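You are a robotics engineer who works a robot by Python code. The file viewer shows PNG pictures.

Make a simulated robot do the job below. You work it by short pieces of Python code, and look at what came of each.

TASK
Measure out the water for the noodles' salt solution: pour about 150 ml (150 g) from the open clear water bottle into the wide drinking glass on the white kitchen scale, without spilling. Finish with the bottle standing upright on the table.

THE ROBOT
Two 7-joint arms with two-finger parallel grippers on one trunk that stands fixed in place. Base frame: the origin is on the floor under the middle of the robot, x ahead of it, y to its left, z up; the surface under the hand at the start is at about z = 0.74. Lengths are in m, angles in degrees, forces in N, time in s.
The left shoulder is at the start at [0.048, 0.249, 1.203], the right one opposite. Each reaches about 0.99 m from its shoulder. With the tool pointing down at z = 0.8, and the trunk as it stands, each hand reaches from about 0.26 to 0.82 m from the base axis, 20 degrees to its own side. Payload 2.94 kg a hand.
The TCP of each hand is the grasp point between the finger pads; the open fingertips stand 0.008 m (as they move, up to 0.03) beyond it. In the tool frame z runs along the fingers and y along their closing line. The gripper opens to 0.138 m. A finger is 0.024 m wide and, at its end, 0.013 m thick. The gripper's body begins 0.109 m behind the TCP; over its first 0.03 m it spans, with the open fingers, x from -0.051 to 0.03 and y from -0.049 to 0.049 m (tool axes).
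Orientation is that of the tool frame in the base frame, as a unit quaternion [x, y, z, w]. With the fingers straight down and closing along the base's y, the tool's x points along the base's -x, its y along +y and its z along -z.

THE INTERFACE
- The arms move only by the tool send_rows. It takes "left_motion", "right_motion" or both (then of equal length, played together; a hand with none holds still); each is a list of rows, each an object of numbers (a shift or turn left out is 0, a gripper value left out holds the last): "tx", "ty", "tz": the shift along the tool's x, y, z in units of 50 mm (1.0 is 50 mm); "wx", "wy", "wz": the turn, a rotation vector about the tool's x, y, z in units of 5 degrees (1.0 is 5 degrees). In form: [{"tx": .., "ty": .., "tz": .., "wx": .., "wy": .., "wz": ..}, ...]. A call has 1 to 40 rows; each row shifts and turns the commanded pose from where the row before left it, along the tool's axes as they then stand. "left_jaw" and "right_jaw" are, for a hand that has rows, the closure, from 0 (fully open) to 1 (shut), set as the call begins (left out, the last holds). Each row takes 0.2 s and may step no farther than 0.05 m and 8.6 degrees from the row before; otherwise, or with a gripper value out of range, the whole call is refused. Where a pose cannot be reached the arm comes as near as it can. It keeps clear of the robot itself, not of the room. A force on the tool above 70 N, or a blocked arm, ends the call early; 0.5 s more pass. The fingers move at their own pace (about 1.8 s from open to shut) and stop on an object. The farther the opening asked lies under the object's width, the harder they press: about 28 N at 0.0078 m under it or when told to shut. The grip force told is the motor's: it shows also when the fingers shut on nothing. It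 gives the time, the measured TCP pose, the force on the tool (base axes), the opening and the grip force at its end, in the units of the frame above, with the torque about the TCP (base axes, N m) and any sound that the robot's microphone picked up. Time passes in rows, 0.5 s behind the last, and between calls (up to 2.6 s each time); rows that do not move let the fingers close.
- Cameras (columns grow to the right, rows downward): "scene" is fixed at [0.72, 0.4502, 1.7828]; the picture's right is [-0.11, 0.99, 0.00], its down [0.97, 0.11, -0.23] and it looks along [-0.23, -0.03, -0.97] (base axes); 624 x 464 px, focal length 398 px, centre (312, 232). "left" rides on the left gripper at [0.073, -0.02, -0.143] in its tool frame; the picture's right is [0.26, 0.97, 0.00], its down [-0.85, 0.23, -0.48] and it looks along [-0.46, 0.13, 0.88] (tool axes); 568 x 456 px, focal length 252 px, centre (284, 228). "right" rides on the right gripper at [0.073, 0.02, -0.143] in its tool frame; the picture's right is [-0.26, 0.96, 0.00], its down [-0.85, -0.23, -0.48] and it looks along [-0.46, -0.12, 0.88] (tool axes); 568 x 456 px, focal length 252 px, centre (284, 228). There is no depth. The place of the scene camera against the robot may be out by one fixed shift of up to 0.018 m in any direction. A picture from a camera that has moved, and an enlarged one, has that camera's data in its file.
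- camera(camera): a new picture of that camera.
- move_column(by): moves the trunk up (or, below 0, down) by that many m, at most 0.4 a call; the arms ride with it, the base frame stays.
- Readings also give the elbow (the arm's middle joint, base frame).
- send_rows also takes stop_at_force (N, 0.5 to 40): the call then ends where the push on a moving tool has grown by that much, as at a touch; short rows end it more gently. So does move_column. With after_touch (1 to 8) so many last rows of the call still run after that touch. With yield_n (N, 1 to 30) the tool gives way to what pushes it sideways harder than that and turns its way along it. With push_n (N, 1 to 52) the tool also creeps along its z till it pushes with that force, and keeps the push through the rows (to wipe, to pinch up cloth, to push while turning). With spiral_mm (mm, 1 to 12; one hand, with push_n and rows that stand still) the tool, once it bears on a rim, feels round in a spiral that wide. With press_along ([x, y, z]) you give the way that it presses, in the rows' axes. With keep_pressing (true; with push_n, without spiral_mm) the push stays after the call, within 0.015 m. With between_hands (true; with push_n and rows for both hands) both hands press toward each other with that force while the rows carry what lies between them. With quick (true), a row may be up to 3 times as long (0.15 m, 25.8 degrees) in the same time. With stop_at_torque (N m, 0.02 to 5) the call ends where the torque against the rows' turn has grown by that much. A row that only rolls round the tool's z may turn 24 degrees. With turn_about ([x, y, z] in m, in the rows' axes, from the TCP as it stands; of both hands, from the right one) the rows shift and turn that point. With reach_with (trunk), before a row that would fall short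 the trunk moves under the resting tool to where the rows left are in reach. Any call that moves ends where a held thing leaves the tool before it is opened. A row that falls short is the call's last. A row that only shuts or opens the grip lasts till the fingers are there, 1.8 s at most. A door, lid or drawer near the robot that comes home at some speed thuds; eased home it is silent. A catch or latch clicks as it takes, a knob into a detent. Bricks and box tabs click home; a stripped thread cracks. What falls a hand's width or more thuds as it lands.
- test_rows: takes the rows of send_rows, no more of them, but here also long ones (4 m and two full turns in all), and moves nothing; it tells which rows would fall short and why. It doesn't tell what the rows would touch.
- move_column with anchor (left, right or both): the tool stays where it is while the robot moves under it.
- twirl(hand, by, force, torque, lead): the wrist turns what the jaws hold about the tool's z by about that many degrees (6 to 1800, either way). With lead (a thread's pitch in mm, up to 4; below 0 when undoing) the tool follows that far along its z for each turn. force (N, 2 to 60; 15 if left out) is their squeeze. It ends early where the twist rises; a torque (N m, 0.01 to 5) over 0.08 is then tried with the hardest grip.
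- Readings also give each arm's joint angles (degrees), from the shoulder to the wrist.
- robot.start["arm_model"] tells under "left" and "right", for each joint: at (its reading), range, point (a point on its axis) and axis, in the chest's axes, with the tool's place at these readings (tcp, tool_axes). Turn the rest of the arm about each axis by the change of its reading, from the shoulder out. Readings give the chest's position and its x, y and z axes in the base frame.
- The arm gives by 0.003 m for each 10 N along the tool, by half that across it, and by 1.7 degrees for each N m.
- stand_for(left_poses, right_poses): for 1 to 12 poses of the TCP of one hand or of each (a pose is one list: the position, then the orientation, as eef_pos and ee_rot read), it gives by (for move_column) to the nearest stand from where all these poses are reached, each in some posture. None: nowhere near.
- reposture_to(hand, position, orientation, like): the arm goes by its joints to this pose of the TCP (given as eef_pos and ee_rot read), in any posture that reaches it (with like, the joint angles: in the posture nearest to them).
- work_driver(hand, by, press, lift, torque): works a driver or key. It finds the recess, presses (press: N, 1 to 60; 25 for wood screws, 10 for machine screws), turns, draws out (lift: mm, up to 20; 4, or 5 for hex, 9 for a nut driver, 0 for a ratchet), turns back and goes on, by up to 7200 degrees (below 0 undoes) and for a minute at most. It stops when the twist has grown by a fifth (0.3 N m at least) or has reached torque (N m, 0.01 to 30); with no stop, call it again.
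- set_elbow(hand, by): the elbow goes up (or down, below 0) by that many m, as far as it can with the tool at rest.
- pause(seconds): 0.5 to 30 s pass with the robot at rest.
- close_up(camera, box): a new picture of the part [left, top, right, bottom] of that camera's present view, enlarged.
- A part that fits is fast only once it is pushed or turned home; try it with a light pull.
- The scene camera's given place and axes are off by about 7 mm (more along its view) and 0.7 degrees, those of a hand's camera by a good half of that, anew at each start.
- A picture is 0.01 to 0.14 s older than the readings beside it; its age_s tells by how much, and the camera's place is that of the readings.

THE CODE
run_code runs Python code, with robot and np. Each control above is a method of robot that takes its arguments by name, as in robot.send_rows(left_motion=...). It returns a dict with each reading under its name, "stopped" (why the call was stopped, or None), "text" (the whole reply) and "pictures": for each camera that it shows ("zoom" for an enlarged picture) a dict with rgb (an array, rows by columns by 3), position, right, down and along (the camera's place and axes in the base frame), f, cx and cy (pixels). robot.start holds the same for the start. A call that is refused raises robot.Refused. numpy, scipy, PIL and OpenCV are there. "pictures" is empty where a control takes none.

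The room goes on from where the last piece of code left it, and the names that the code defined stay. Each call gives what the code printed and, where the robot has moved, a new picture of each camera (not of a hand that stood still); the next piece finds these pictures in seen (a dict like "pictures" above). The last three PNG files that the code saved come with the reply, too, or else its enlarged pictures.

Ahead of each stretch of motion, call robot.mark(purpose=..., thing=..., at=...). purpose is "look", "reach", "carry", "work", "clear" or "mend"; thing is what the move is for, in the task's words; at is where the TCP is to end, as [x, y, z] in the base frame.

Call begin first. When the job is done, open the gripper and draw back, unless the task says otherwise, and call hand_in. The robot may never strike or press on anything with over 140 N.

Request:
begin()

```text
The code runs in /workdir/runs/start0.
time_s: 0.0
left_eef_pos: [0.4355, 0.5582, 1.2019]
left_ee_rot: [-0.002, 1.0, -0.001, 0.001]
left_force: [0.9, 0.4, -0.9]
left_ft_torque: [0.0, 0.06, 0.0]
left_grip_width: 0.1381
left_grasp_force: 0.1
left_joint angles: [7.1, 120.3, 11.4, 100.4, 122.6, -97.0, 16.9]
left_elbow: [0.0807, 0.5674, 1.3961]
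right_eef_pos: [0.5018, 0.0937, 1.1442]
right_ee_rot: [-0.001, 1.0, 0.0, -0.001]
right_force: [-0.6, -0.6, -0.3]
right_ft_torque: [0.04, -0.01, 0.03]
right_grip_width: 0.1381
right_grasp_force: 0.0
right_joint angles: [110.4, 28.4, -73.2, 74.7, -72.5, 96.9, -109.0]
right_elbow: [0.4219, -0.2412, 1.3506]
trunk travel left (down, up): [-0.375, 0.359]
chest position: [0.0258, -0.0001, 1.204]
chest axes: [[0.9975, 0.0004, -0.0702], [-0.0004, 1.0, -0.0005], [0.0702, 0.0005, 0.9975]]
at 0 s; pictures: scene, right, left
```

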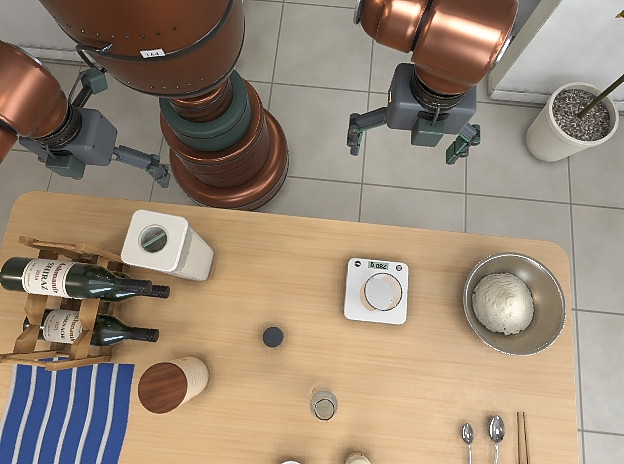

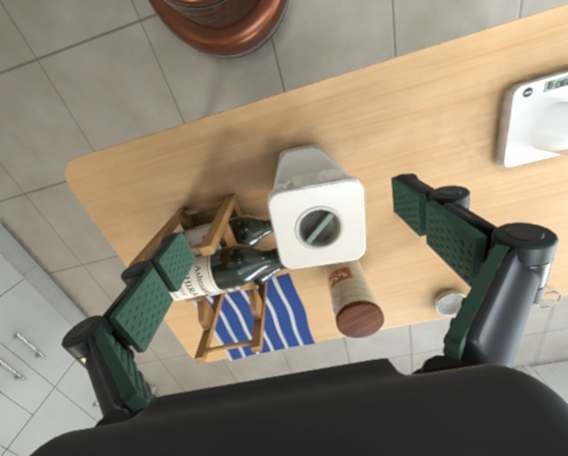

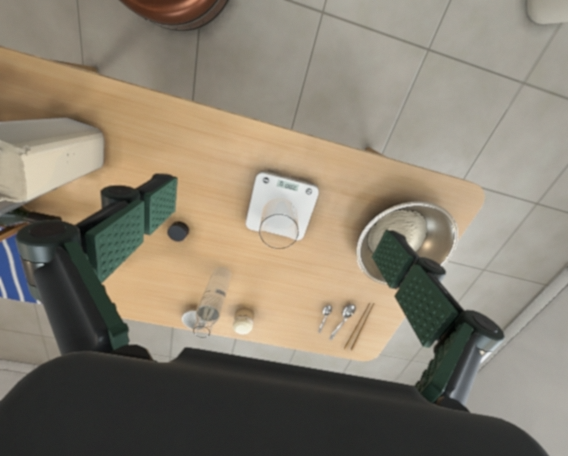

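```python
from PIL import Image
import json
print(robot.start.keys())
for k,v in robot.start['pictures'].items():
    print(k,{a:(b if a!='rgb' else b.shape) for a,b in v.items()})
print(json.dumps(robot.start['arm_model'],default=str))
def save(p,name,s=1):
    im=Image.fromarray(p['rgb'])
    if s!=1: im=im.resize((int(im.width*s),int(im.height*s)),Image.LANCZOS)
    im.save(name)
z1=robot.close_up(camera='scene',box=[330,240,430,340])['pictures']['zoom']
z2=robot.close_up(camera='scene',box=[270,364,390,464])['pictures']['zoom']
z3=robot.close_up(camera='left',box=[160,240,280,350])['pictures']['zoom']
for i,z in enumerate([z1,z2,z3]):
    print({a:(b if a!='rgb' else b.shape) for a,b in z.items()})
    save(z,f'z{i}.png')
```

```text
dict_keys(['stopped', 'text', 'time_s', 'left_eef_pos', 'left_ee_rot', 'left_force', 'left_ft_torque', 'left_grip_width', 'left_grasp_force', 'left_joint angles', 'left_elbow', 'right_eef_pos', 'right_ee_rot', 'right_force', 'right_ft_torque', 'right_grip_width', 'right_grasp_force', 'right_joint angles', 'right_elbow', 'trunk travel left (down, up)', 'chest position', 'chest axes', 'pictures', 'arm_model'])
scene {'position': array([0.72  , 0.4502, 1.7828]), 'right': array([-0.1107,  0.9939,  0.    ]), 'down': array([ 0.9673,  0.1078, -0.2298]), 'along': array([-0.2284, -0.0254, -0.9732]), 'f': 398.4, 'cx': 312.0, 'cy': 232.0, 'age_s': 0.093, 'rgb': (464, 624, 3)}
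right {'position': array([0.4276, 0.1144, 1.2883]), 'right': array([2.595e-01, 9.658e-01, 9.000e-04]), 'down': array([ 0.8503, -0.2289,  0.474 ]), 'along': array([ 0.458 , -0.1222, -0.8805]), 'f': 251.8, 'cx': 284.0, 'cy': 228.0, 'age_s': 0.049, 'rgb': (456, 568, 3)}
left {'position': array([0.3611, 0.538 , 1.3435]), 'right': array([-0.2626,  0.9649, -0.0015]), 'down': array([0.8482, 0.2316, 0.4763]), 'along': array([ 0.46  ,  0.1237, -0.8792]), 'f': 251.8, 'cx': 284.0, 'cy': 228.0, 'age_s': 0.036, 'rgb': (456, 568, 3)}
{"left": {"at": [7.05, 120.34, 11.38, 100.35, 122.63, -97.03, 16.91], "range": [[-66.0, 170.0], [-23.0, 147.0], [-147.0, 147.0], [2.0, 144.0], [-164.0, 164.0], [-115.0, 115.0], [-172.0, 172.0]], "point": [[0.0196, 0.1743, 0.0002], [0.0222, 0.2482, 0.0003], [0.0191, 0.3452, 0.0569], [0.0418, 0.5672, 0.198], [0.1501, 0.5615, 0.2362], [0.3897, 0.5565, 0.282], [0.3936, 0.5565, 0.2271]], "axis": [[0.0001, -0.9552, -0.296], [0.9924, -0.0363, 0.1177], [0.0281, -0.8633, -0.5039], [0.3134, 0.4863, -0.8157], [-0.9388, 0.2879, -0.189], [-0.2893, -0.957, -0.0206], [-0.0705, -0.0001, 0.9975]], "slides": [false, false, false, false, false, false, false], "tcp": [0.4078, 0.5565, 0.0256], "tool_axes": [[-0.9975, -0.0009, -0.0705], [-0.0009, 1.0, 0.0001], [0.0705, 0.0001, -0.9975]]}, "right": {"at": [110.41, 28.44, -73.18, 74.7, -72.46, 96.93, -109.04], "range": [[-66.0, 170.0], [-23.0, 147.0], [-147.0, 147.0], [2.0, 144.0], [-164.0, 164.0], [-115.0, 115.0], [-172.0, 172.0]], "point": [[0.0196, -0.1755, 0.0], [0.04, -0.2408, 0.0281], [0.1433, -0.2504, 0.0713], [0.3865, -0.2412, 0.1736], [0.4487, -0.1483, 0.2009], [0.4606, 0.0935, 0.2306], [0.4644, 0.0936, 0.1757]], "axis": [[-0.0001, -0.9555, 0.295], [0.3491, -0.2765, -0.8954], [0.9191, -0.0854, 0.3848], [-0.3871, -0.0124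, 0.922], [0.3138, 0.9385, 0.1444], [-0.9433, 0.3254, -0.0649], [0.0692, 0.0017, -0.9976]], "slides": [false, false, false, false, false, false, false], "tcp": [0.4784, 0.094, -0.0258], "tool_axes": [[-0.9976, -0.0008, -0.0692], [-0.0009, 1.0, 0.0017], [0.0692, 0.0017, -0.9976]]}}
{'position': array([0.72  , 0.4502, 1.7828]), 'right': array([-0.1107,  0.9939,  0.    ]), 'down': array([ 0.9673,  0.1078, -0.2298]), 'along': array([-0.2284, -0.0254, -0.9732]), 'f': 1848.4, 'cx': -3.5, 'cy': -37.1, 'age_s': 0.093, 'rgb': (464, 624, 3)}
{'position': array([0.72  , 0.4502, 1.7828]), 'right': array([-0.1107,  0.9939,  0.    ]), 'down': array([ 0.9673,  0.1078, -0.2298]), 'along': array([-0.2284, -0.0254, -0.9732]), 'f': 1848.4, 'cx': 228.5, 'cy': -612.5, 'age_s': 0.093, 'rgb': (464, 624, 3)}
{'position': array([0.3611, 0.538 , 1.3435]), 'right': array([-0.2626,  0.9649, -0.0015]), 'down': array([0.8482, 0.2316, 0.4763]), 'along': array([ 0.46  ,  0.1237, -0.8792]), 'f': 1043.8, 'cx': 549.3, 'cy': -49.7, 'age_s': 0.036, 'rgb': (456, 568, 3)}
at 0 s; pictures: z0.png, z1.png, z2.png
```

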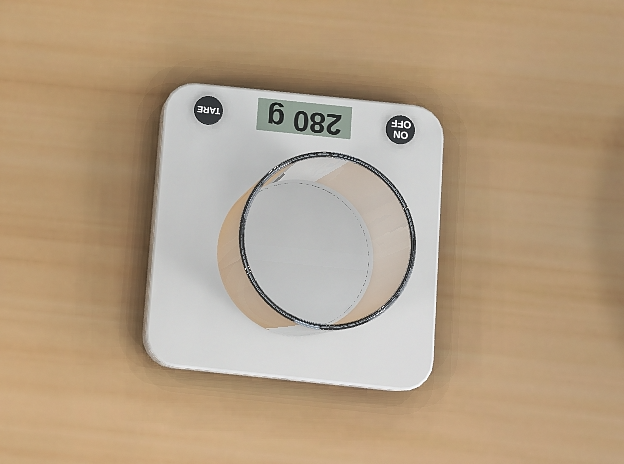

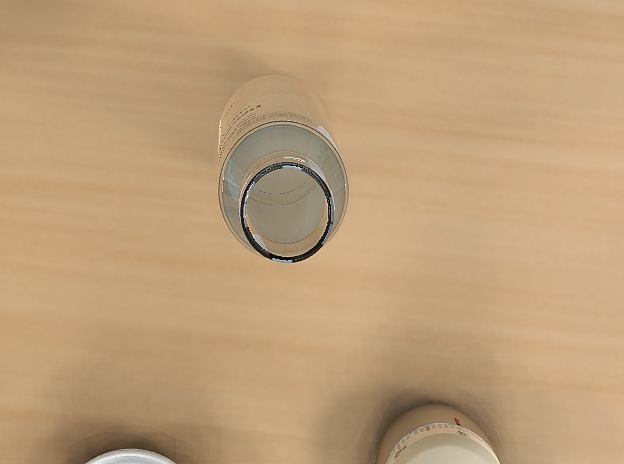

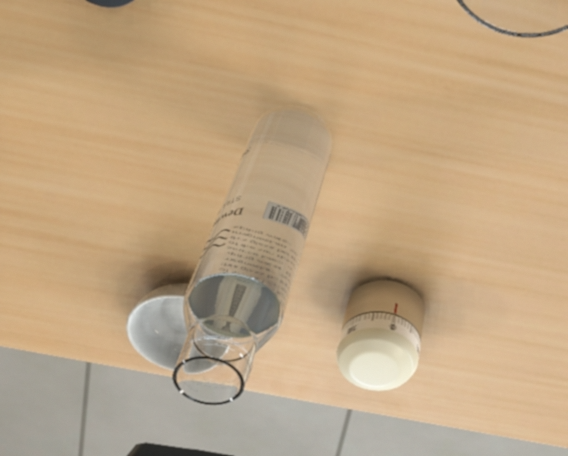

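```python
z4=robot.close_up(camera='left',box=[235,165,330,260])['pictures']['zoom']
z5=robot.close_up(camera='right',box=[468,250,568,340])['pictures']['zoom']
z6=robot.close_up(camera='right',box=[468,60,568,180])['pictures']['zoom']
for i,z in enumerate([z4,z5,z6]):
    print({a:(b if a!='rgb' else b.shape) for a,b in z.items()})
    save(z,f'z{i}.png',1.5)
```

```text
{'position': array([0.3611, 0.538 , 1.3435]), 'right': array([-0.2626,  0.9649, -0.0015]), 'down': array([0.8482, 0.2316, 0.4763]), 'along': array([ 0.46  ,  0.1237, -0.8792]), 'f': 1208.6, 'cx': 291.2, 'cy': 302.4, 'age_s': 0.036, 'rgb': (456, 568, 3)}
{'position': array([0.4276, 0.1144, 1.2883]), 'right': array([2.595e-01, 9.658e-01, 9.000e-04]), 'down': array([ 0.8503, -0.2289,  0.474 ]), 'along': array([ 0.458 , -0.1222, -0.8805]), 'f': 1275.7, 'cx': -870.9, 'cy': -111.5, 'age_s': 0.049, 'rgb': (456, 568, 3)}
{'position': array([0.4276, 0.1144, 1.2883]), 'right': array([2.595e-01, 9.658e-01, 9.000e-04]), 'down': array([ 0.8503, -0.2289,  0.474 ]), 'along': array([ 0.458 , -0.1222, -0.8805]), 'f': 956.8, 'cx': -511.2, 'cy': 638.4, 'age_s': 0.049, 'rgb': (456, 568, 3)}
at 0 s; pictures: z0.png, z1.png, z2.png
```

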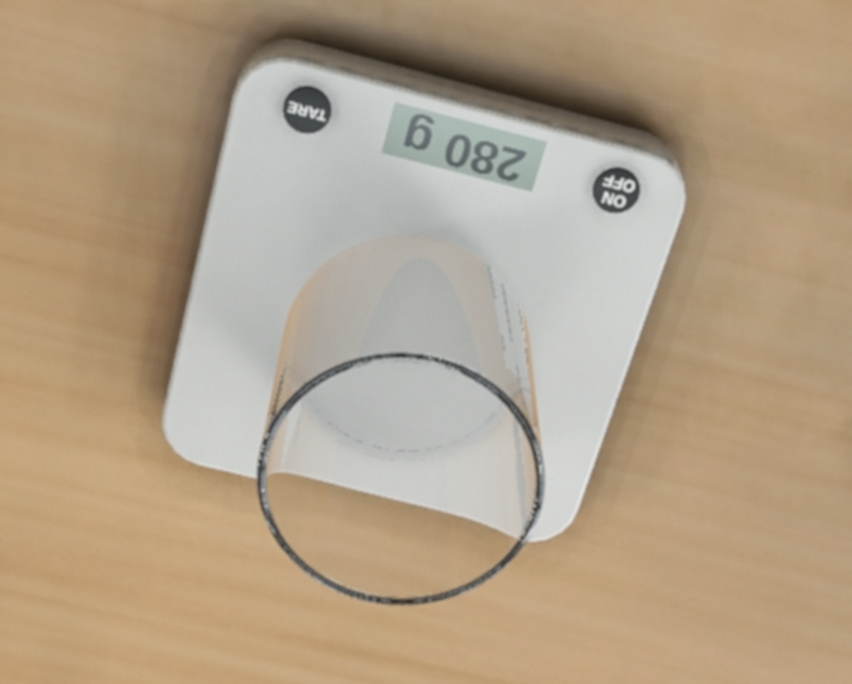

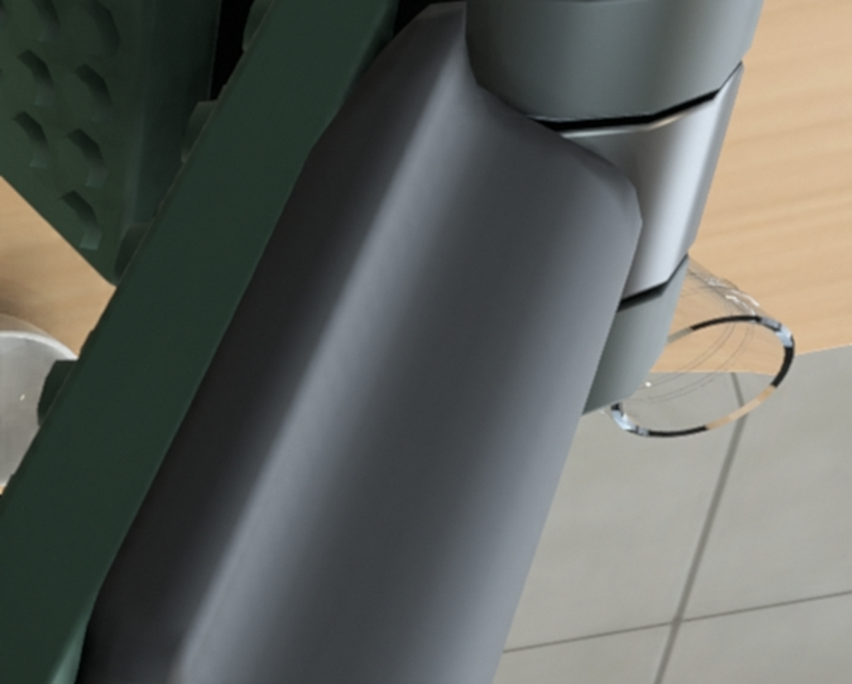

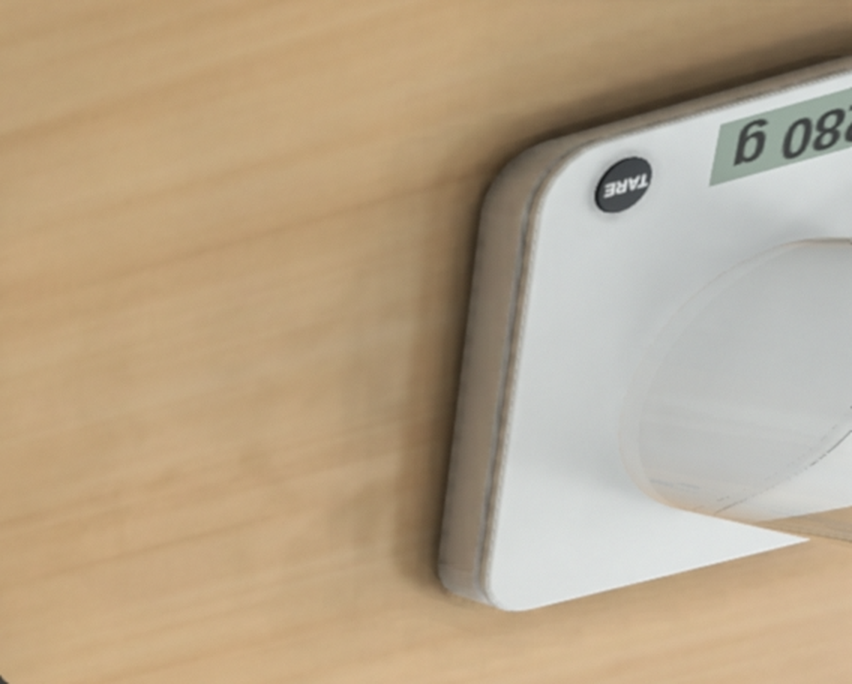

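```python
from scipy.spatial.transform import Rotation as Rot
def ray(p,u,v):
    d=p['along']+p['right']*(u-p['cx'])/p['f']+p['down']*(v-p['cy'])/p['f']
    return np.array(p['position']),d/np.linalg.norm(d)
def tri(*rs):
    A=np.zeros((3,3));b=np.zeros(3)
    for o,d in rs:
        M=np.eye(3)-np.outer(d,d);A+=M;b+=M@o
    x=np.linalg.solve(A,b)
    return x.round(4),[round(float(np.linalg.norm(np.cross(x-o,d))),4) for o,d in rs]
def onz(p,u,v,z):
    o,d=ray(p,u,v);return (o+d*(z-o[2])/d[2]).round(4)
def proj(p,X):
    X=np.atleast_2d(X)-p['position'];w=X@p['along']
    return np.stack([p['cx']+p['f']*(X@p['right'])/w,p['cy']+p['f']*(X@p['down'])/w],1)
print('tare',tri(ray(z1,208,110),ray(z4,307/1.5,110/1.5),ray(z6,622/1.5,184/1.5)))
print('tare hands',tri(ray(z4,307/1.5,110/1.5),ray(z6,622/1.5,184/1.5)))
print('onoff',tri(ray(z1,400.5,129.5),ray(z4,616/1.5,190/1.5)))
print('glass rim',tri(ray(z1,327.5,241),ray(z4,401/1.5,478/1.5)))
print('bottle rim',tri(ray(z2,287,212.5),ray(z3,208.5,380),ray(z5,702/1.5,376/1.5)))
print('bottle rim hands',tri(ray(z3,208.5,380),ray(z5,702/1.5,376/1.5)))
print('bottle rim s-l',tri(ray(z2,287,212.5),ray(z3,208.5,380)))
print('water',tri(ray(z2,284,188),ray(z3,233,308)))
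S=robot.start['pictures']
for n,(u,v) in dict(cap=(273,337),bottlebase=(320,396),timer=(358,462),dish=(291,470),jar=(180,378),tbl1=(20,193),tbl2=(565,243),tbl3=(583,460),bowl=(514,304),box=(190,260)).items():
    print(n,onz(S['scene'],u,v,0.74))
print('bottle base left', onz(z3,294,135,0.74),onz(z3,261,122,0.74),onz(z3,332,143,0.74))
print('timer left',onz(z3,387,305,0.74), onz(z3,377,358,0.80))
print('dish left',onz(z3,172,330,0.77))
```

```text
tare (array([0.5488, 0.5474, 0.763 ]), [0.0035, 0.004, 0.005])
tare hands (array([0.5459, 0.5439, 0.7689]), [0.0035, 0.0035])
onoff (array([0.5507, 0.6538, 0.7653]), [0.0027, 0.0027])
glass rim (array([0.6258, 0.6012, 0.8598]), [0.0035, 0.0035])
bottle rim (array([0.8719, 0.4883, 0.952 ]), [0.0044, 0.0054, 0.0039])
bottle rim hands (array([0.8636, 0.4839, 0.9571]), [0.0024, 0.0024])
bottle rim s-l (array([0.8732, 0.4875, 0.9538]), [0.0045, 0.0045])
water (array([0.8725, 0.4876, 0.9038]), [0.0046, 0.0046])
cap [0.7577 0.3551 0.74  ]
bottlebase [0.8836 0.4882 0.74  ]
timer [1.0192 0.5931 0.74  ]
dish [1.0536 0.4376 0.74  ]
jar [0.8805 0.1394 0.74  ]
tbl1 [ 0.4546 -0.3883  0.74  ]
tbl2 [0.4304 1.0983 0.74  ]
tbl3 [0.9559 1.1226 0.74  ]
bowl [0.6073 0.962  0.74  ]
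box [0.5866 0.1106 0.74  ]
bottle base left [0.8733 0.4838 0.74  ] [0.8678 0.4591 0.74  ] [0.8733 0.5117 0.74  ]
timer left [1.0252 0.5821 0.74  ] [1.0158 0.5811 0.8   ]
dish left [1.0631 0.4235 0.77  ]
at 0 s; pictures: none, as the robot has not moved
```

```python
from scipy.optimize import least_squares
AM=robot.start['arm_model']['left']
def fk(q,st=robot.start,allp=False):
    C=np.array(st['chest axes']).T; c=np.array(st['chest position'])
    R=np.eye(3);t=np.zeros(3);pts=[]
    for i in range(7):
        p=np.array(AM['point'][i]);a=np.array(AM['axis'][i]);a=a/np.linalg.norm(a)
        pts.append(c+C@(R@p+t))
        Ri=Rot.from_rotvec(a*np.radians(q[i]-AM['at'][i])).as_matrix()
        t=t+R@(p-Ri@p);R=R@Ri
    P=c+C@(R@np.array(AM['tcp'])+t);O=C@R@np.array(AM['tool_axes']).T
    return (P,O,np.array(pts)) if allp else (P,O)
q0=np.array(robot.start['left_joint angles'])
P,O=fk(q0);print(P,O.round(3))
lo,hi=np.array(AM['range']).T
def ik(P,O,qi,w=0.002):
    def f(q):
        p,o=fk(q)
        return np.r_[(p-P)*10,Rot.from_matrix(o@O.T).as_rotvec()*2,w*np.radians(q-qi)]
    r=least_squares(f,np.clip(qi,lo+3.1,hi-3.1),bounds=(lo+3,hi-3))
    p,o=fk(r.x)
    return r.x,np.linalg.norm(p-P),np.degrees(Rot.from_matrix(o@O.T).magnitude())
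def ori(yaw,pitch,camtop=False):
    y=np.radians(yaw);p=np.radians(pitch)
    z=np.array([np.cos(y)*np.cos(p),np.sin(y)*np.cos(p),-np.sin(p)])
    yy=np.array([-np.sin(y),np.cos(y),0])
    if camtop: yy=-yy
    return np.stack([np.cross(yy,z),yy,z],1)
from scipy.spatial.transform import Slerp
def track(poses,qi,n=8):
    q=qi.copy();p,o=fk(q);out=[]
    for P,O in poses:
        sl=Slerp([0,1],Rot.from_matrix([o,O]))
        for s in np.linspace(0,1,n+1)[1:]:
            q,e,a=ik(p+(P-p)*s,sl(s).as_matrix(),q,0.02)
        print('  ',q.round(0),round(e,4),round(a,1),'elbow',fk(q,allp=True)[2][3].round(2),'wrist',fk(q,allp=True)[2][5].round(2))
        p,o=P,O
    return q
B=np.array([0.868,0.484,0.845]);G=np.array([0.622,0.599,0.86])
for top in (False,True):
  for yaw,pitch in ((20,10),(20,20)):
    print(top,yaw,pitch)
    O=ori(yaw,pitch,top);h=np.array([np.cos(np.radians(yaw)),np.sin(np.radians(yaw)),0]);l=np.array([-h[1],h[0],0])
    poses=[(B-h*0.12+[0,0,0.04],O),(B,O),(B+[0,0,0.05],O)]
    for t in (45,85):
        Rt=Rot.from_rotvec(-h*np.radians(t)).as_matrix()
        poses.append((G+[0,0,0.045]-Rt@(np.array([0,0,0.11])+0.02*l),Rt@O))
    track(poses,q0)
```

```text
[0.43439206 0.55626997 1.20072095] [[-1.     0.     0.002]
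 [-0.     1.    -0.001]
 [-0.002 -0.    -1.   ]]
False 20 10
   [ 21.  40. -28.  85. -39. -43.  89.] 0.0 0.0 elbow [0.19 0.47 0.93] wrist [0.52 0.36 0.93]
   [ 38.  34. -29.  45. -60. -24. 114.] 0.0 0.0 elbow [0.29 0.41 0.96] wrist [0.63 0.4  0.89]
   [ 38.  37. -30.  56. -42. -29.  97.] 0.0 0.0 elbow [0.28 0.43 0.97] wrist [0.63 0.4  0.94]
   [  1.  26.   1.  88. -51. -11. 124.] 0.0 0.0 elbow [0.06 0.41 0.87] wrist [0.4  0.46 0.87]
   [  2.  23.   4.  97. -32. -12. 140.] 0.0 0.0 elbow [0.07 0.4  0.86] wrist [0.41 0.45 0.92]
False 20 20
   [-63. 144.  21. 101. -12. -30. 159.] 0.0996 15.7 elbow [0.26 0.5  1.36] wrist [0.48 0.42 1.1 ]
   [-63. 144.  22.  91. -13. -19. 161.] 0.1974 17.2 elbow [0.26 0.5  1.36] wrist [0.52 0.46 1.13]
   [-63. 144.  24.  90. -10. -19. 158.] 0.1659 15.1 elbow [0.26 0.5  1.36] wrist [0.53 0.46 1.14]
   [-63. 137.  20. 107.   5. -28. 169.] 0.0824 32.5 elbow [0.22 0.53 1.36] wrist [0.45 0.45 1.1 ]
   [-63. 122.  33. 106.  29.  -8. 169.] 0.0746 42.2 elbow [0.15 0.58 1.34] wrist [0.45 0.53 1.16]
True 20 10
   [-63. 144.  19. 102. -18. -36. -16.] 0.108 20.5 elbow [0.26 0.5  1.36] wrist [0.47 0.42 1.09]
   [-63. 144.  21.  91. -20. -22. -13.] 0.2014 22.9 elbow [0.26 0.5  1.36] wrist [0.51 0.46 1.12]
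   [-63. 144.  23.  90. -18. -23. -15.] 0.1704 20.3 elbow [0.26 0.5  1.36] wrist [0.52 0.46 1.13]
   [-63. 144.   5. 103. -35. -44.  45.] 0.0875 20.8 elbow [0.25 0.51 1.36] wrist [0.39 0.48 1.04]
   [-63. 144.   7. 104. -37. -55.  83.] 0.0566 16.2 elbow [0.25 0.51 1.36] wrist [0.39 0.47 1.04]
True 20 20
   [-63. 144.  21. 101. -12. -30. -21.] 0.0996 15.7 elbow [0.26 0.5  1.36] wrist [0.48 0.42 1.1 ]
   [-63. 144.  22.  91. -13. -19. -19.] 0.1974 17.2 elbow [0.26 0.5  1.36] wrist [0.52 0.46 1.13]
   [-63. 144.  24.  90. -10. -19. -22.] 0.166 15.1 elbow [0.26 0.5  1.36] wrist [0.53 0.46 1.14]
   [-63. 144.   5.  99. -45. -38.  52.] 0.0784 16.5 elbow [0.25 0.51 1.36] wrist [0.4  0.5  1.04]
   [-63. 144.   5. 100. -49. -53.  92.] 0.0543 15.2 elbow [0.25 0.51 1.36] wrist [0.39 0.5  1.04]
at 0 s; pictures: none, as the robot has not moved
```

```python
def cur(st):
    return np.array(st['left_eef_pos']),Rot.from_quat(st['left_ee_rot']).as_matrix()
def rows_from(poses,start):
    p,o=start;rows=[]
    for P,O in poses:
        t=o.T@(P-p)/0.05;w=np.degrees(Rot.from_matrix(o.T@O).as_rotvec())/5
        rows.append(dict(tx=float(t[0]),ty=float(t[1]),tz=float(t[2]),wx=float(w[0]),wy=float(w[1]),wz=float(w[2])))
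        p,o=P,O
    return rows
def lin(a,b,n):
    sl=Slerp([0,1],Rot.from_matrix([a[1],b[1]]))
    return [(a[0]+(b[0]-a[0])*s,sl(s).as_matrix()) for s in np.linspace(0,1,n+1)[1:]]
c0=cur(robot.start)
for top in (False,True):
  for yaw,pitch in ((20,10),(20,25)):
    O=ori(yaw,pitch,top);h=np.array([np.cos(np.radians(yaw)),np.sin(np.radians(yaw)),0]);l=np.array([-h[1],h[0],0])
    pre=(B-h*0.13+[0,0,0.05],O)
    poses=lin(c0,pre,24)+lin(pre,(B,O),4)+[(B+[0,0,0.05],O)]
    last=poses[-1]
    for t in (45,85):
        Rt=Rot.from_rotvec(-h*np.radians(t)).as_matrix()
        nx=(G+[0,0,0.045]-Rt@(np.array([0,0,0.11])+0.02*l),Rt@O)
        poses+=lin(last,nx,5);last=nx
    r=robot.test_rows(left_motion=rows_from(poses,c0))
    print(top,yaw,pitch,r['text'])
print(r.keys())
```

```text
False 20 10 every row is in reach
False 20 25 left hand would fall short: row 21, 22, 23, 24, 25, 26, 27, 28, 29, 30, 31, 32, 33, 34, 35, 36, 37, 38, 39 (row 21: joint 1, 2 at its end (1 is at the shoulder); short by 0.017 m and 2.0 degrees; another posture of the arm reaches the last pose; with reach_with the robot looks for a place from which the rows are in reach)
True 20 10 left hand would fall short: row 15, 16, 17, 18, 19, 20, 21, 22, 23, 24, 25, 26, 27, 28, 29, 30, 31, 32, 33, 34, 35, 36, 37, 38, 39 (row 15: joint 1, 2 at its end (1 is at the shoulder); short by 0.011 m and 3.0 degrees; another posture of the arm reaches the last pose; with reach_with the robot looks for a place from which the rows are in reach)
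True 20 25 left hand would fall short: row 17, 18, 19, 20, 21, 22, 23, 24, 25, 26, 27, 28, 29, 30, 31, 32, 33, 34, 35, 36, 37, 38, 39 (row 17: joint 1, 2 at its end (1 is at the shoulder); short by 0.005 m and 1.0 degrees; another posture of the arm reaches the last pose; with reach_with the robot looks for a place from which the rows are in reach)
dict_keys(['stopped', 'text', 'left hand would fall short', 'pictures'])
at 0 s; pictures: scene
```

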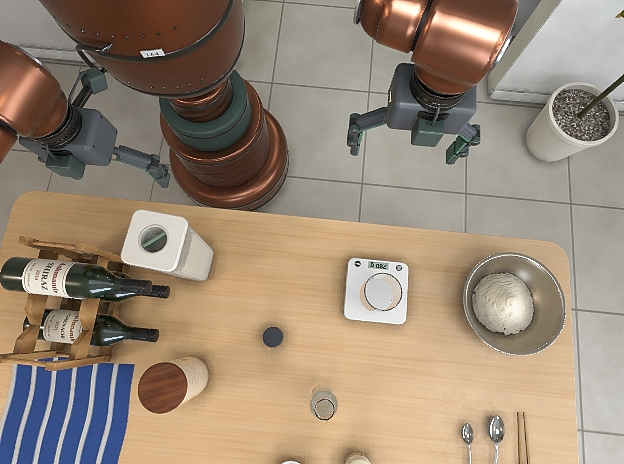

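```python
rng=np.random.default_rng(0)
def hl(yaw):
    h=np.array([np.cos(np.radians(yaw)),np.sin(np.radians(yaw)),0]);return h,np.array([-h[1],h[0],0])
for top in (False,True):
  for yaw,pitch in ((20,12),(28,12)):
    O=ori(yaw,pitch,top);h,l=hl(yaw)
    pre=B-h*0.13+[0,0,0.06]
    sols=[]
    for seed in ([21,40,-28,85,-39,-43,89],[21,40,-28,85,141,43,-91],[21,40,-28,85,-39,-43,-91],[21,40,-28,85,141,43,89],[21,70,-60,85,-10,-43,89],[10,20,0,85,110,43,-60],[10,20,0,85,110,43,120]):
        q,e,a=ik(pre,O,np.array(seed,float),0.02)
        if e<1e-3 and a<0.3:
            path=np.array([fk(q0+(q-q0)*s)[0] for s in np.linspace(0,1,11)])
            d=pre-path[0];d/=np.linalg.norm(d)
            dev=np.linalg.norm(np.cross(path-path[0],d),axis=1).max()
            print(top,yaw,pitch,q.round(0),'dq',np.abs(q-q0).max().round(0),np.abs(q-q0).sum().round(0),'dev',dev.round(2),'minz',path[:,2].min().round(2),'len',np.linalg.norm(np.diff(path,axis=0),axis=1).sum().round(2),'elb',fk(q,allp=True)[2][3].round(2))
```

```text
False 20 12 [ 21.  43. -29.  91. -32. -48.  84.] dq 154.0 412.0 dev 0.26 minz 0.9 len 0.73 elb [0.18 0.48 0.94]
False 20 12 [ 32. -14.  35.  95. -12. -32. -13.] dq 135.0 418.0 dev 0.18 minz 0.91 len 0.59 elb [0.23 0.15 0.89]
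False 20 12 [ 30.  57. -50.  92. -28. -54. 104.] dq 151.0 437.0 dev 0.27 minz 0.91 len 0.75 elb [0.21 0.53 1.02]
False 28 12 [ 25.  35. -28.  88. -35. -57.  82.] dq 158.0 418.0 dev 0.27 minz 0.89 len 0.76 elb [0.21 0.44 0.92]
False 28 12 [  28.   44.  -22.   99.  161.   63. -110.] dq 160.0 458.0 dev 0.16 minz 0.9 len 0.6 elb [0.23 0.48 0.97]
False 28 12 [  29.   45.  -23.   99.  161.   63. -109.] dq 160.0 458.0 dev 0.16 minz 0.9 len 0.6 elb [0.23 0.49 0.97]
False 28 12 [ 35.  51. -52.  90. -26. -66. 101.] dq 149.0 435.0 dev 0.28 minz 0.9 len 0.77 elb [0.24 0.5  1.  ]
False 28 12 [  25.   40.  -16.   99.  159.   60. -116.] dq 157.0 455.0 dev 0.16 minz 0.9 len 0.61 elb [0.21 0.47 0.94]
True 20 12 [ 32. -14.  35.  95. -12. -32. 167.] dq 150.0 537.0 dev 0.18 minz 0.91 len 0.59 elb [0.23 0.15 0.89]
True 20 12 [ 21.  43. -29.  91. -32. -48. -96.] dq 154.0 458.0 dev 0.26 minz 0.9 len 0.73 elb [0.18 0.48 0.94]
True 20 12 [  63.   68. -101.   94.  -20.  -64.  -46.] dq 143.0 465.0 dev 0.28 minz 0.9 len 0.77 elb [0.29 0.54 1.16]
True 28 12 [ 52.  60. -80.  92. -17. -72. -61.] dq 139.0 446.0 dev 0.28 minz 0.9 len 0.77 elb [0.29 0.52 1.09]
True 28 12 [ 25.  35. -28.  88. -35. -57. -98.] dq 158.0 467.0 dev 0.27 minz 0.89 len 0.76 elb [0.21 0.44 0.92]
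True 28 12 [ 28.  44. -22.  99. 161.  63.  70.] dq 160.0 384.0 dev 0.16 minz 0.9 len 0.6 elb [0.23 0.48 0.97]
True 28 12 [  67.   62. -103.   94.  -10.  -74.  -48.] dq 133.0 460.0 dev 0.28 minz 0.9 len 0.77 elb [0.32 0.51 1.15]
True 28 12 [ 23.  -0.  26.  98. 161.  37.  11.] dq 134.0 331.0 dev 0.2 minz 0.9 len 0.73 elb [0.2  0.25 0.86]
True 28 12 [ 25.  40. -16.  99. 159.  60.  64.] dq 157.0 369.0 dev 0.16 minz 0.9 len 0.61 elb [0.21 0.47 0.94]
at 0 s; pictures: none, as the robot has not moved
```

```python
def swivels(P,O,seed):
    out=[]
    for q3 in (-80,-60,-40,-20,0,20):
        def f(x):
            q=np.r_[x[:2],q3,x[2:]];p,o=fk(q)
            return np.r_[(p-P)*10,Rot.from_matrix(o@O.T).as_rotvec()*2]
        r=least_squares(f,np.delete(np.array(seed,float),2))
        q=np.r_[r.x[:2],q3,r.x[2:]]
        if r.cost<1e-6: print('    ',q.round(0),fk(q,allp=True)[2][3].round(2))
O=ori(25,10,True);h,l=hl(25)
print('pre');swivels(B-h*0.12+[0,0,0.04],O,[25,35,-28,88,145,57,82])
print('grasp');swivels(B,O,[38,34,-29,45,120,30,110])
for yaw in (25,40):
  O=ori(yaw,10,True);h,l=hl(yaw)
  for t in (55,85):
    Rt=Rot.from_rotvec(-h*np.radians(t)).as_matrix()
    print(yaw,t);swivels(G+[0,0,0.04]-0.01*l-Rt@(np.array([0,0,0.105])+0.02*l),Rt@O,[10,26,0,88,140,35,130])
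for qq in ([25,35,-28,88,145,57,82],[25,35,-28,88,-35,-57,-98]):
    print(np.array([np.r_[fk(q0+(np.array(qq)-q0)*s)[0],fk(q0+(np.array(qq)-q0)*s,allp=True)[2][5]] for s in np.linspace(0,1,9)]).round(2))
```

```text
pre
     [ 61.  62. -80.  94. 170.  70. 113.] [0.32 0.52 1.14]
     [ 48.  60. -60.  95. 165.  66. 101.] [0.28 0.53 1.09]
     [ 35.  54. -40.  95. 161.  62.  87.] [0.25 0.52 1.02]
     [ 25.  43. -20.  95. 157.  54.  71.] [0.21 0.48 0.95]
     [ 20.  26.   0.  95. 157.  44.  48.] [0.19 0.4  0.89]
     [ 20.   8.  20.  94. 163.  33.  18.] [0.18 0.3  0.85]
grasp
     [ 63.  48. -80.  58. 167.  48. 116.] [0.36 0.45 1.1 ]
     [ 54.  47. -60.  59. 161.  45. 104.] [0.34 0.46 1.06]
     [ 46.  43. -40.  60. 155.  41.  91.] [0.32 0.45 1.02]
     [ 40.  36. -20.  61. 150.  35.  76.] [0.3  0.43 0.98]
     [ 37.  27.   0.  61. 148.  27.  58.] [0.29 0.39 0.94]
     [ 37.  17.  20.  60. 153.  19.  33.] [0.29 0.34 0.92]
25 55
     [ 47.  75. -80. 105. 149.  65. 181.] [0.23 0.58 1.14]
     [ 33.  73. -60. 105. 147.  59. 172.] [0.19 0.58 1.1 ]
     [ 19.  67. -40. 105. 147.  52. 161.] [0.15 0.58 1.05]
     [  9.  57. -20. 104. 148.  42. 145.] [0.11 0.55 0.99]
     [  3.  40.   0. 102. 158.  29. 118.] [0.07 0.49 0.92]
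     [  4.  19.  20.  94. 198.  16.  56.] [0.08 0.38 0.85]
25 85
     [ 49.  78. -80. 110. 147.  67. 211.] [0.22 0.58 1.16]
     [ 35.  76. -60. 110. 146.  61. 203.] [0.19 0.59 1.13]
     [ 21.  71. -40. 110. 145.  54. 193.] [0.15 0.59 1.08]
     [  9.  61. -20. 109. 146.  44. 178.] [0.11 0.57 1.01]
     [  3.  44.   0. 107. 156.  30. 151.] [0.08 0.51 0.93]
     [  4.  21.  20.  98. 199.  16.  86.] [0.08 0.39 0.86]
40 55
     [ 53.  67. -80.  97. 162.  77. 176.] [0.27 0.55 1.12]
     [ 39.  65. -60.  98. 156.  72. 166.] [0.23 0.55 1.08]
     [ 26.  59. -40.  99. 152.  66. 154.] [0.19 0.55 1.02]
     [ 16.  48. -20.  99. 147.  57. 140.] [0.15 0.51 0.96]
     [ 10.  31.   0.  99. 145.  44. 119.] [0.12 0.44 0.89]
     [ 11.  12.  20.  98. 153.  28.  90.] [0.12 0.33 0.84]
40 85
     [ 55.  70. -80. 102. 159.  79. 204.] [0.27 0.55 1.15]
     [ 41.  68. -60. 103. 155.  74. 195.] [0.23 0.56 1.1 ]
     [ 27.  63. -40. 103. 150.  68. 184.] [0.19 0.56 1.04]
     [ 17.  51. -20. 104. 146.  58. 170.] [0.15 0.53 0.97]
     [ 11.  34.   0. 103. 145.  44. 149.] [0.13 0.45 0.9 ]
     [ 11.  13.  20. 102. 155.  28. 118.] [0.13 0.34 0.85]
[[0.43 0.56 1.2  0.43 0.56 1.46]
 [0.51 0.53 1.14 0.44 0.61 1.38]
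 [0.59 0.51 1.11 0.45 0.64 1.29]
 [0.66 0.49 1.09 0.47 0.64 1.19]
 [0.71 0.49 1.06 0.48 0.61 1.09]
 [0.75 0.5  1.01 0.5  0.56 1.  ]
 [0.77 0.49 0.95 0.51 0.48 0.93]
 [0.77 0.45 0.87 0.52 0.38 0.87]
 [0.74 0.39 0.79 0.52 0.27 0.84]]
[[0.43 0.56 1.2  0.43 0.56 1.46]
 [0.47 0.64 1.15 0.44 0.61 1.4 ]
 [0.5  0.71 1.09 0.45 0.64 1.33]
 [0.54 0.75 1.04 0.46 0.65 1.26]
 [0.58 0.75 0.98 0.48 0.63 1.18]
 [0.62 0.73 0.94 0.5  0.58 1.11]
 [0.67 0.66 0.91 0.52 0.51 1.05]
 [0.72 0.56 0.9  0.53 0.41 1.  ]
 [0.76 0.42 0.91 0.53 0.3  0.96]]
at 0 s; pictures: none, as the robot has not moved
```

```python
B=np.array([0.868,0.484,0.85])
YAW,PIT=25,10
Og=ori(YAW,PIT,True);h,l=hl(YAW)
pre=B-h*0.11+[0,0,0.04]
qq,e,a=ik(pre,Og,np.array([21,28,-2,93,155,44,50.]),0.02)
print(qq.round(1),e,a)
path=[fk(q0+(qq-q0)*s) for s in np.linspace(0,1,21)]
mind=1;ming=1
for p,o in path:
    for pt in ([0,0.082,0.01],[0,-0.082,0.01],[0,0.1,-0.06],[0,-0.1,-0.06],[-0.05,0,-0.12],[-0.06,0,-0.26]):
        X=p+o@np.array(pt)
        mind=min(mind,np.hypot(max(0,np.linalg.norm(X[:2]-B[:2])-0.03),max(0,X[2]-0.957)))
        ming=min(ming,np.hypot(max(0,np.linalg.norm(X[:2]-G[:2])-0.045),max(0,X[2]-0.862)))
print('clear bottle',mind,'glass',ming)
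if mind>0.04 and ming>0.05:
    robot.mark(purpose='reach',thing='water bottle',at=pre.tolist())
    r=robot.reposture_to(hand='left',position=pre.tolist(),orientation=Rot.from_matrix(Og).as_quat().tolist(),like=qq.tolist())
    print(r['text'])
```

```text
[ 21.3  28.3  -1.5  93.8 157.2  44.8  49.9] 6.776477047160536e-07 0.0005221228071699209
clear bottle 0.06111644380955575 glass 0.07406536872799603
time_s: 4.7
left_eef_pos: [0.7685, 0.4381, 0.8903]
left_ee_rot: [0.747, 0.165, 0.629, -0.141]
left_force: [0.6, -0.5, 0.3]
left_ft_torque: [-0.01, 0.02, 0.01]
left_grip_width: 0.1381
left_grasp_force: 0.2
left_joint angles: [22.7, 34.1, -8.3, 94.0, 156.8, 48.4, 58.0]
left_elbow: [0.2019, 0.4422, 0.9133]
right_eef_pos: [0.5021, 0.0935, 1.1441]
right_ee_rot: [-0.001, 1.0, 0.0, -0.001]
right_force: [0.4, -0.1, 0.6]
right_ft_torque: [0.01, -0.02, 0.0]
right_grip_width: 0.1381
right_grasp_force: 0.1
right_joint angles: [110.4, 28.4, -73.2, 74.6, -72.5, 97.0, -109.1]
right_elbow: [0.4219, -0.2412, 1.3506]
trunk travel left (down, up): [-0.375, 0.359]
chest position: [0.0257, -0.0003, 1.2041]
chest axes: [[0.9975, -0.0001, -0.0701], [0.0, 1.0, -0.0003], [0.0701, 0.0003, 0.9975]]
at 5 s; pictures: scene, left
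```

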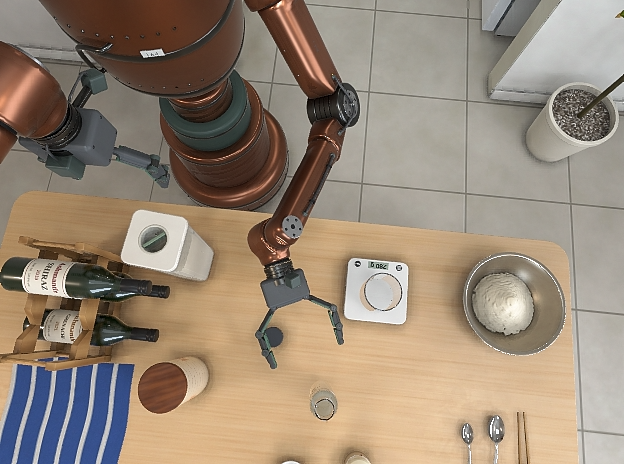

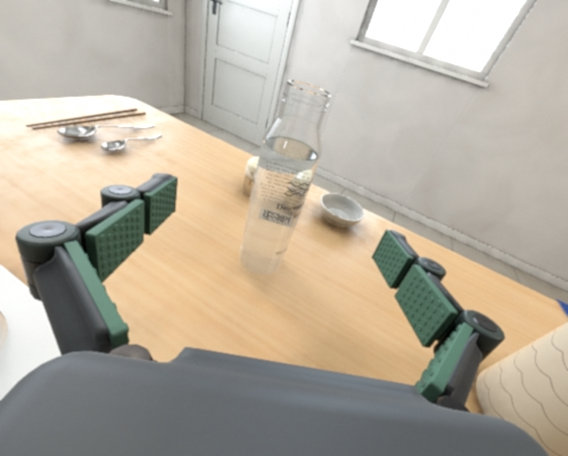

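```python
st=r
za=robot.close_up(camera='left',box=[225,70,345,180])['pictures']['zoom']
zb=robot.close_up(camera='left',box=[215,175,335,285])['pictures']['zoom']
zc=robot.close_up(camera='scene',box=[240,260,370,420])['pictures']['zoom']
for i,z in enumerate([za,zb,zc]):
    print({a:(b if a!='rgb' else b.shape) for a,b in z.items()})
    save(z,f'z{i}.png',2)
```

```text
{'position': array([0.6439, 0.4014, 0.9857]), 'right': array([ 0.4487, -0.8567,  0.2544]), 'down': array([-0.4597, -0.4654, -0.7564]), 'along': array([ 0.7663,  0.2225, -0.6027]), 'f': 1043.8, 'cx': 279.9, 'cy': 655.0, 'age_s': 0.023, 'rgb': (456, 568, 3)}
{'position': array([0.6439, 0.4014, 0.9857]), 'right': array([ 0.4487, -0.8567,  0.2544]), 'down': array([-0.4597, -0.4654, -0.7564]), 'along': array([ 0.7663,  0.2225, -0.6027]), 'f': 1043.8, 'cx': 321.3, 'cy': 219.7, 'age_s': 0.023, 'rgb': (456, 568, 3)}
{'position': array([0.72  , 0.4502, 1.7828]), 'right': array([-0.1107,  0.9939,  0.    ]), 'down': array([ 0.9673,  0.1078, -0.2298]), 'along': array([-0.2284, -0.0254, -0.9732]), 'f': 1155.2, 'cx': 332.3, 'cy': -81.2, 'age_s': 0.081, 'rgb': (464, 624, 3)}
at 5 s; pictures: z0.png, z1.png, z2.png
```

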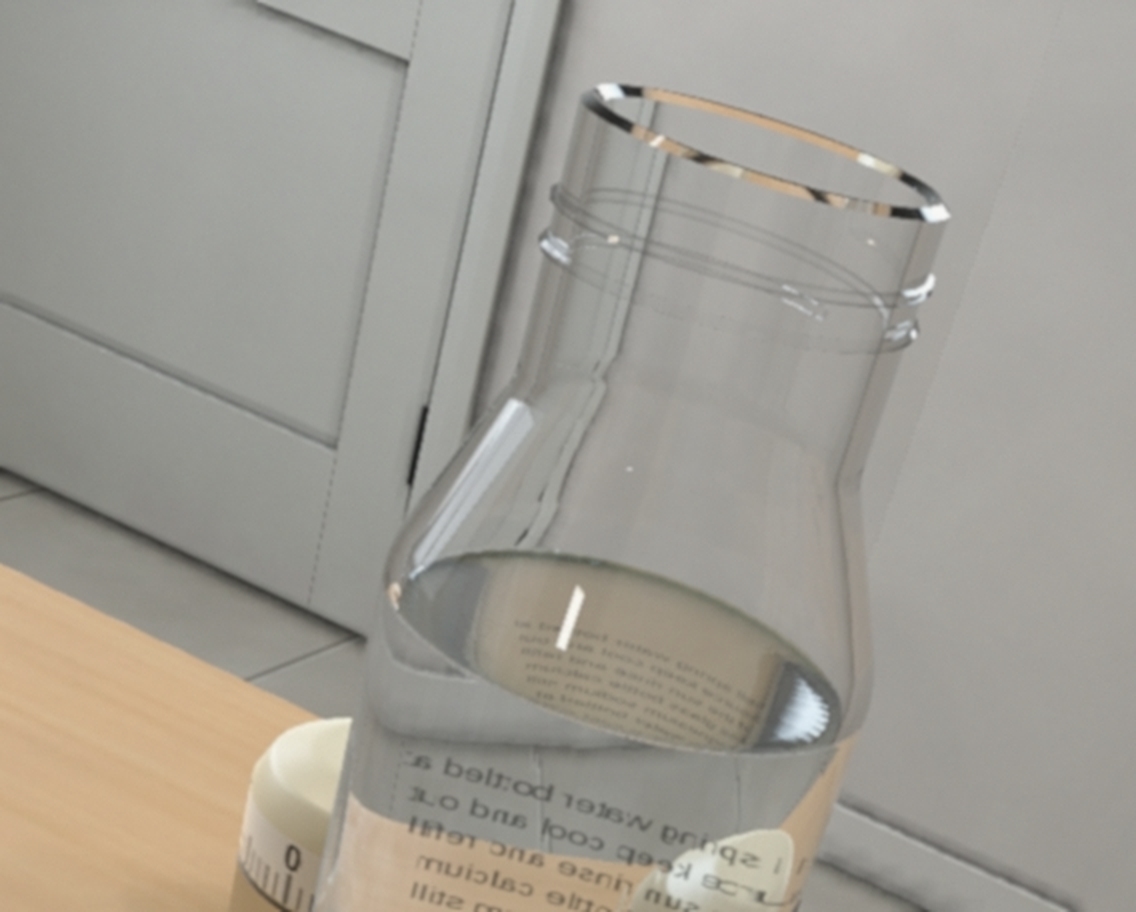

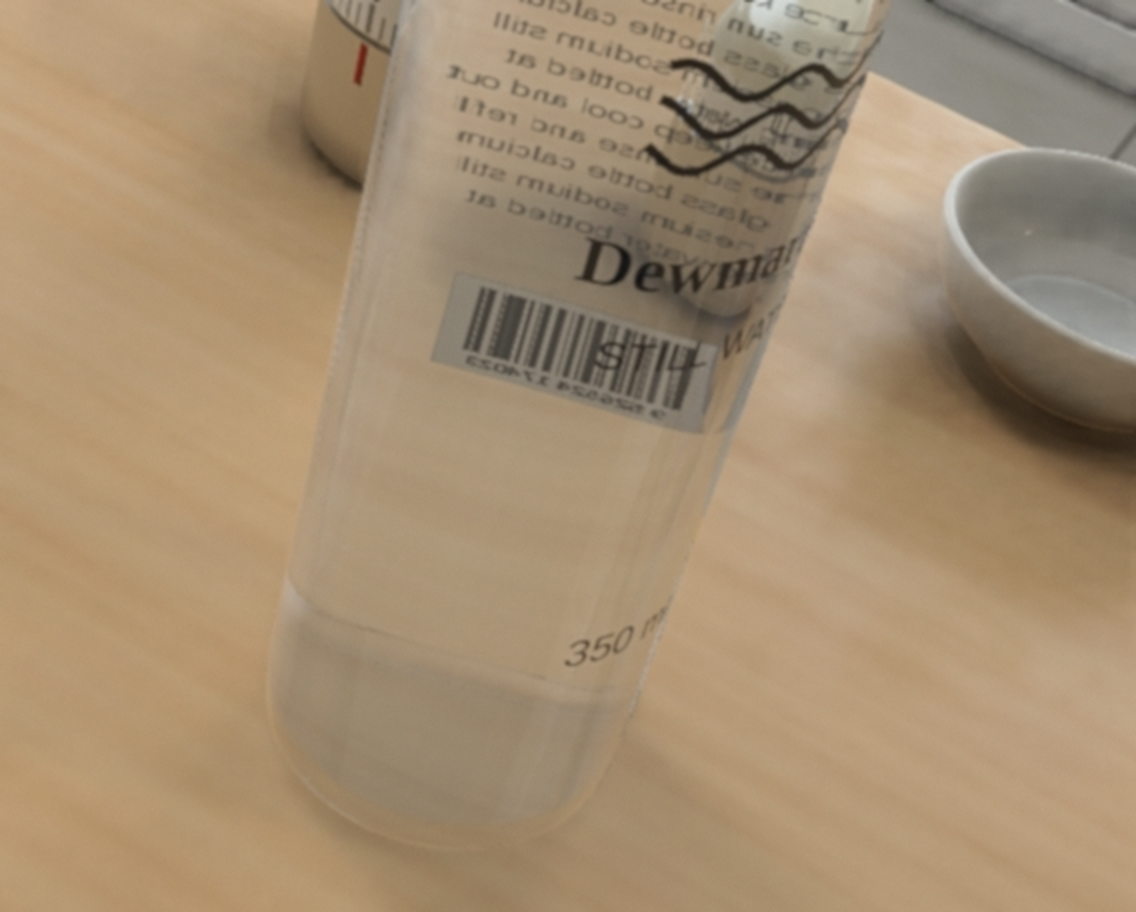

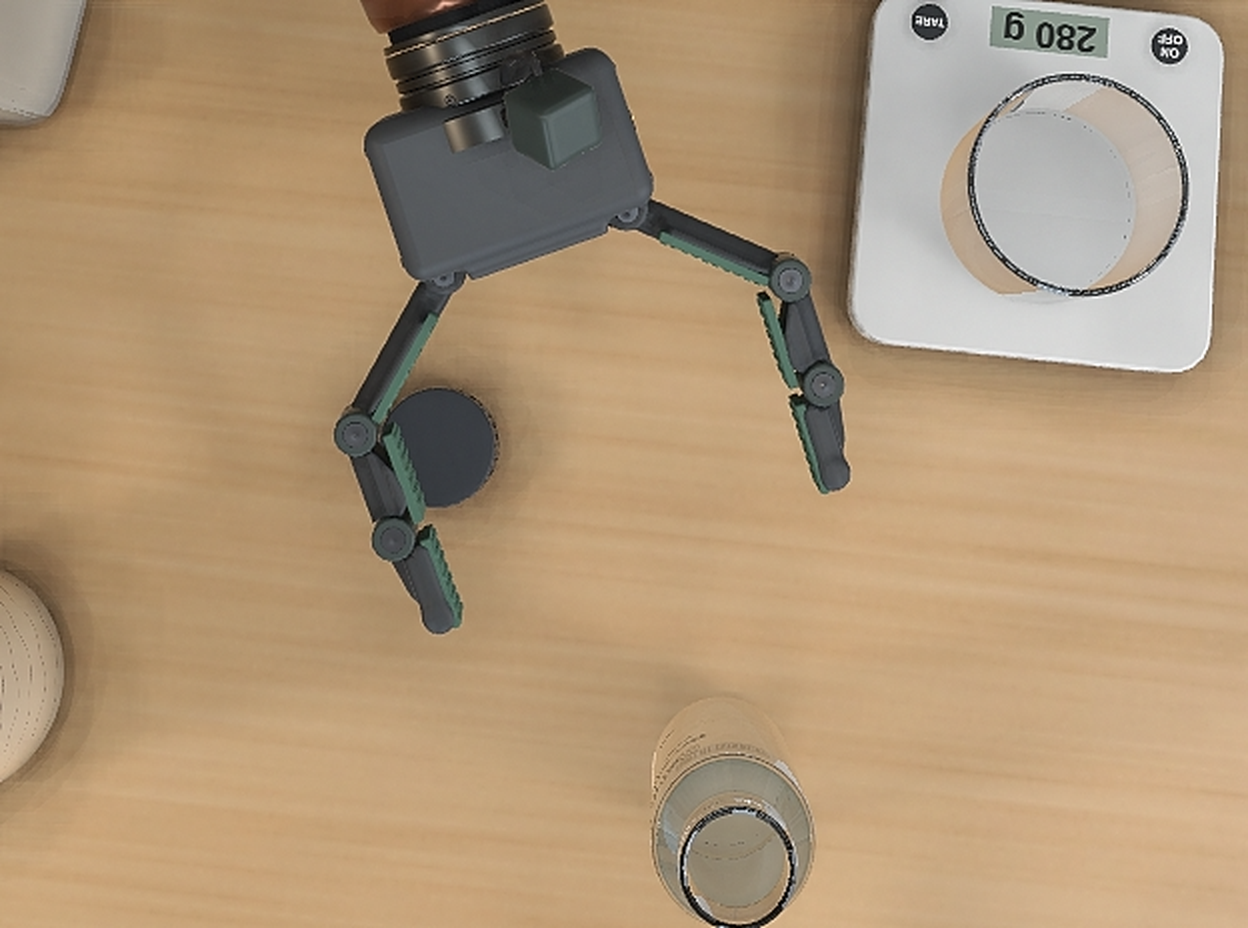

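```python
p,o=cur(st)
for sgn,(u,v) in ((1,(460,625)),(-1,(825,491))):
    X=p+o@np.array([0.006,sgn*0.069,0.008])
    print('tip',X.round(4),onz(zc,u/2,v/2,X[2]),(onz(zc,u/2,v/2,X[2])-X).round(4))
rl=ray(za,(583+950)/4,(92+215)/4)
print('rim l0-l1',tri(rl,ray(z3,208.5,380)))
print('rim l1-scene',tri(rl,ray(z2,287,212.5)))
print('rim l1-right',tri(rl,ray(z5,702/1.5,376/1.5)))
print('rim all',tri(rl,ray(z3,208.5,380),ray(z5,702/1.5,376/1.5),ray(z2,287,212.5)))
rw=ray(za,(395+840)/4,(590+725)/4)
print('water',tri(rw,ray(z3,233,308)),tri(rw,ray(z2,284,188)))
print('base front',onz(zb,440/2,848/2,0.74))
def axis_pt(pic,u,v,xy):
    o,d=ray(pic,u,v)
    s=((xy-o[:2])@d[:2])/(d[:2]@d[:2]);X=o+s*d
    n=np.array([-d[1],d[0]])/np.linalg.norm(d[:2])
    return round(float((X[:2]-xy)@n),4),round(float(X[2]),4)
xy=np.array([0.866,0.484])
for nm,pic,a,b in (('rim',za,(583,92),(950,215)),('neckbase',za,(517,372),(862,485)),('shoulder',za,(385,570),(872,700)),('water',za,(395,590),(840,725)),('mid',zb,(345,290),(757,380)),('low',zb,(275,650),(632,730))):
    A=axis_pt(pic,a[0]/2,a[1]/2,xy);Bb=axis_pt(pic,b[0]/2,b[1]/2,xy)
    print(nm,A,Bb,'dia',round(A[0]-Bb[0],4),'off',round((A[0]+Bb[0])/2,4))
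```

```text
tip [0.8058 0.3794 0.8946] [0.8138 0.3854 0.8946] [ 0.008  0.006 -0.   ]
tip [0.7473 0.5044 0.8951] [0.752  0.5136 0.8951] [0.0047 0.0092 0.    ]
rim l0-l1 (array([0.8714, 0.4844, 0.9529]), [0.0016, 0.0016])
rim l1-scene (array([0.8753, 0.4899, 0.9511]), [0.0024, 0.0024])
rim l1-right (array([0.8633, 0.4839, 0.9537]), [0.0012, 0.0012])
rim all (array([0.8722, 0.4878, 0.9518]), [0.0016, 0.005, 0.0042, 0.0047])
water (array([0.8734, 0.4846, 0.8988]), [0.0031, 0.0031]) (array([0.8757, 0.4904, 0.895 ]), [0.0023, 0.0023])
base front [0.8444 0.4694 0.74  ]
rim (0.019, 0.953) (-0.0195, 0.9527) dia 0.0385 off -0.0003
neckbase (0.019, 0.9261) (-0.0199, 0.9258) dia 0.0389 off -0.0005
shoulder (0.0283, 0.9022) (-0.0289, 0.9045) dia 0.0572 off -0.0003
water (0.0267, 0.9002) (-0.0265, 0.9004) dia 0.0532 off 0.0001
mid (0.0281, 0.8192) (-0.0296, 0.8242) dia 0.0577 off -0.0008
low (0.0272, 0.7488) (-0.0304, 0.7537) dia 0.0576 off -0.0016
at 5 s; pictures: none, as the robot has not moved
```

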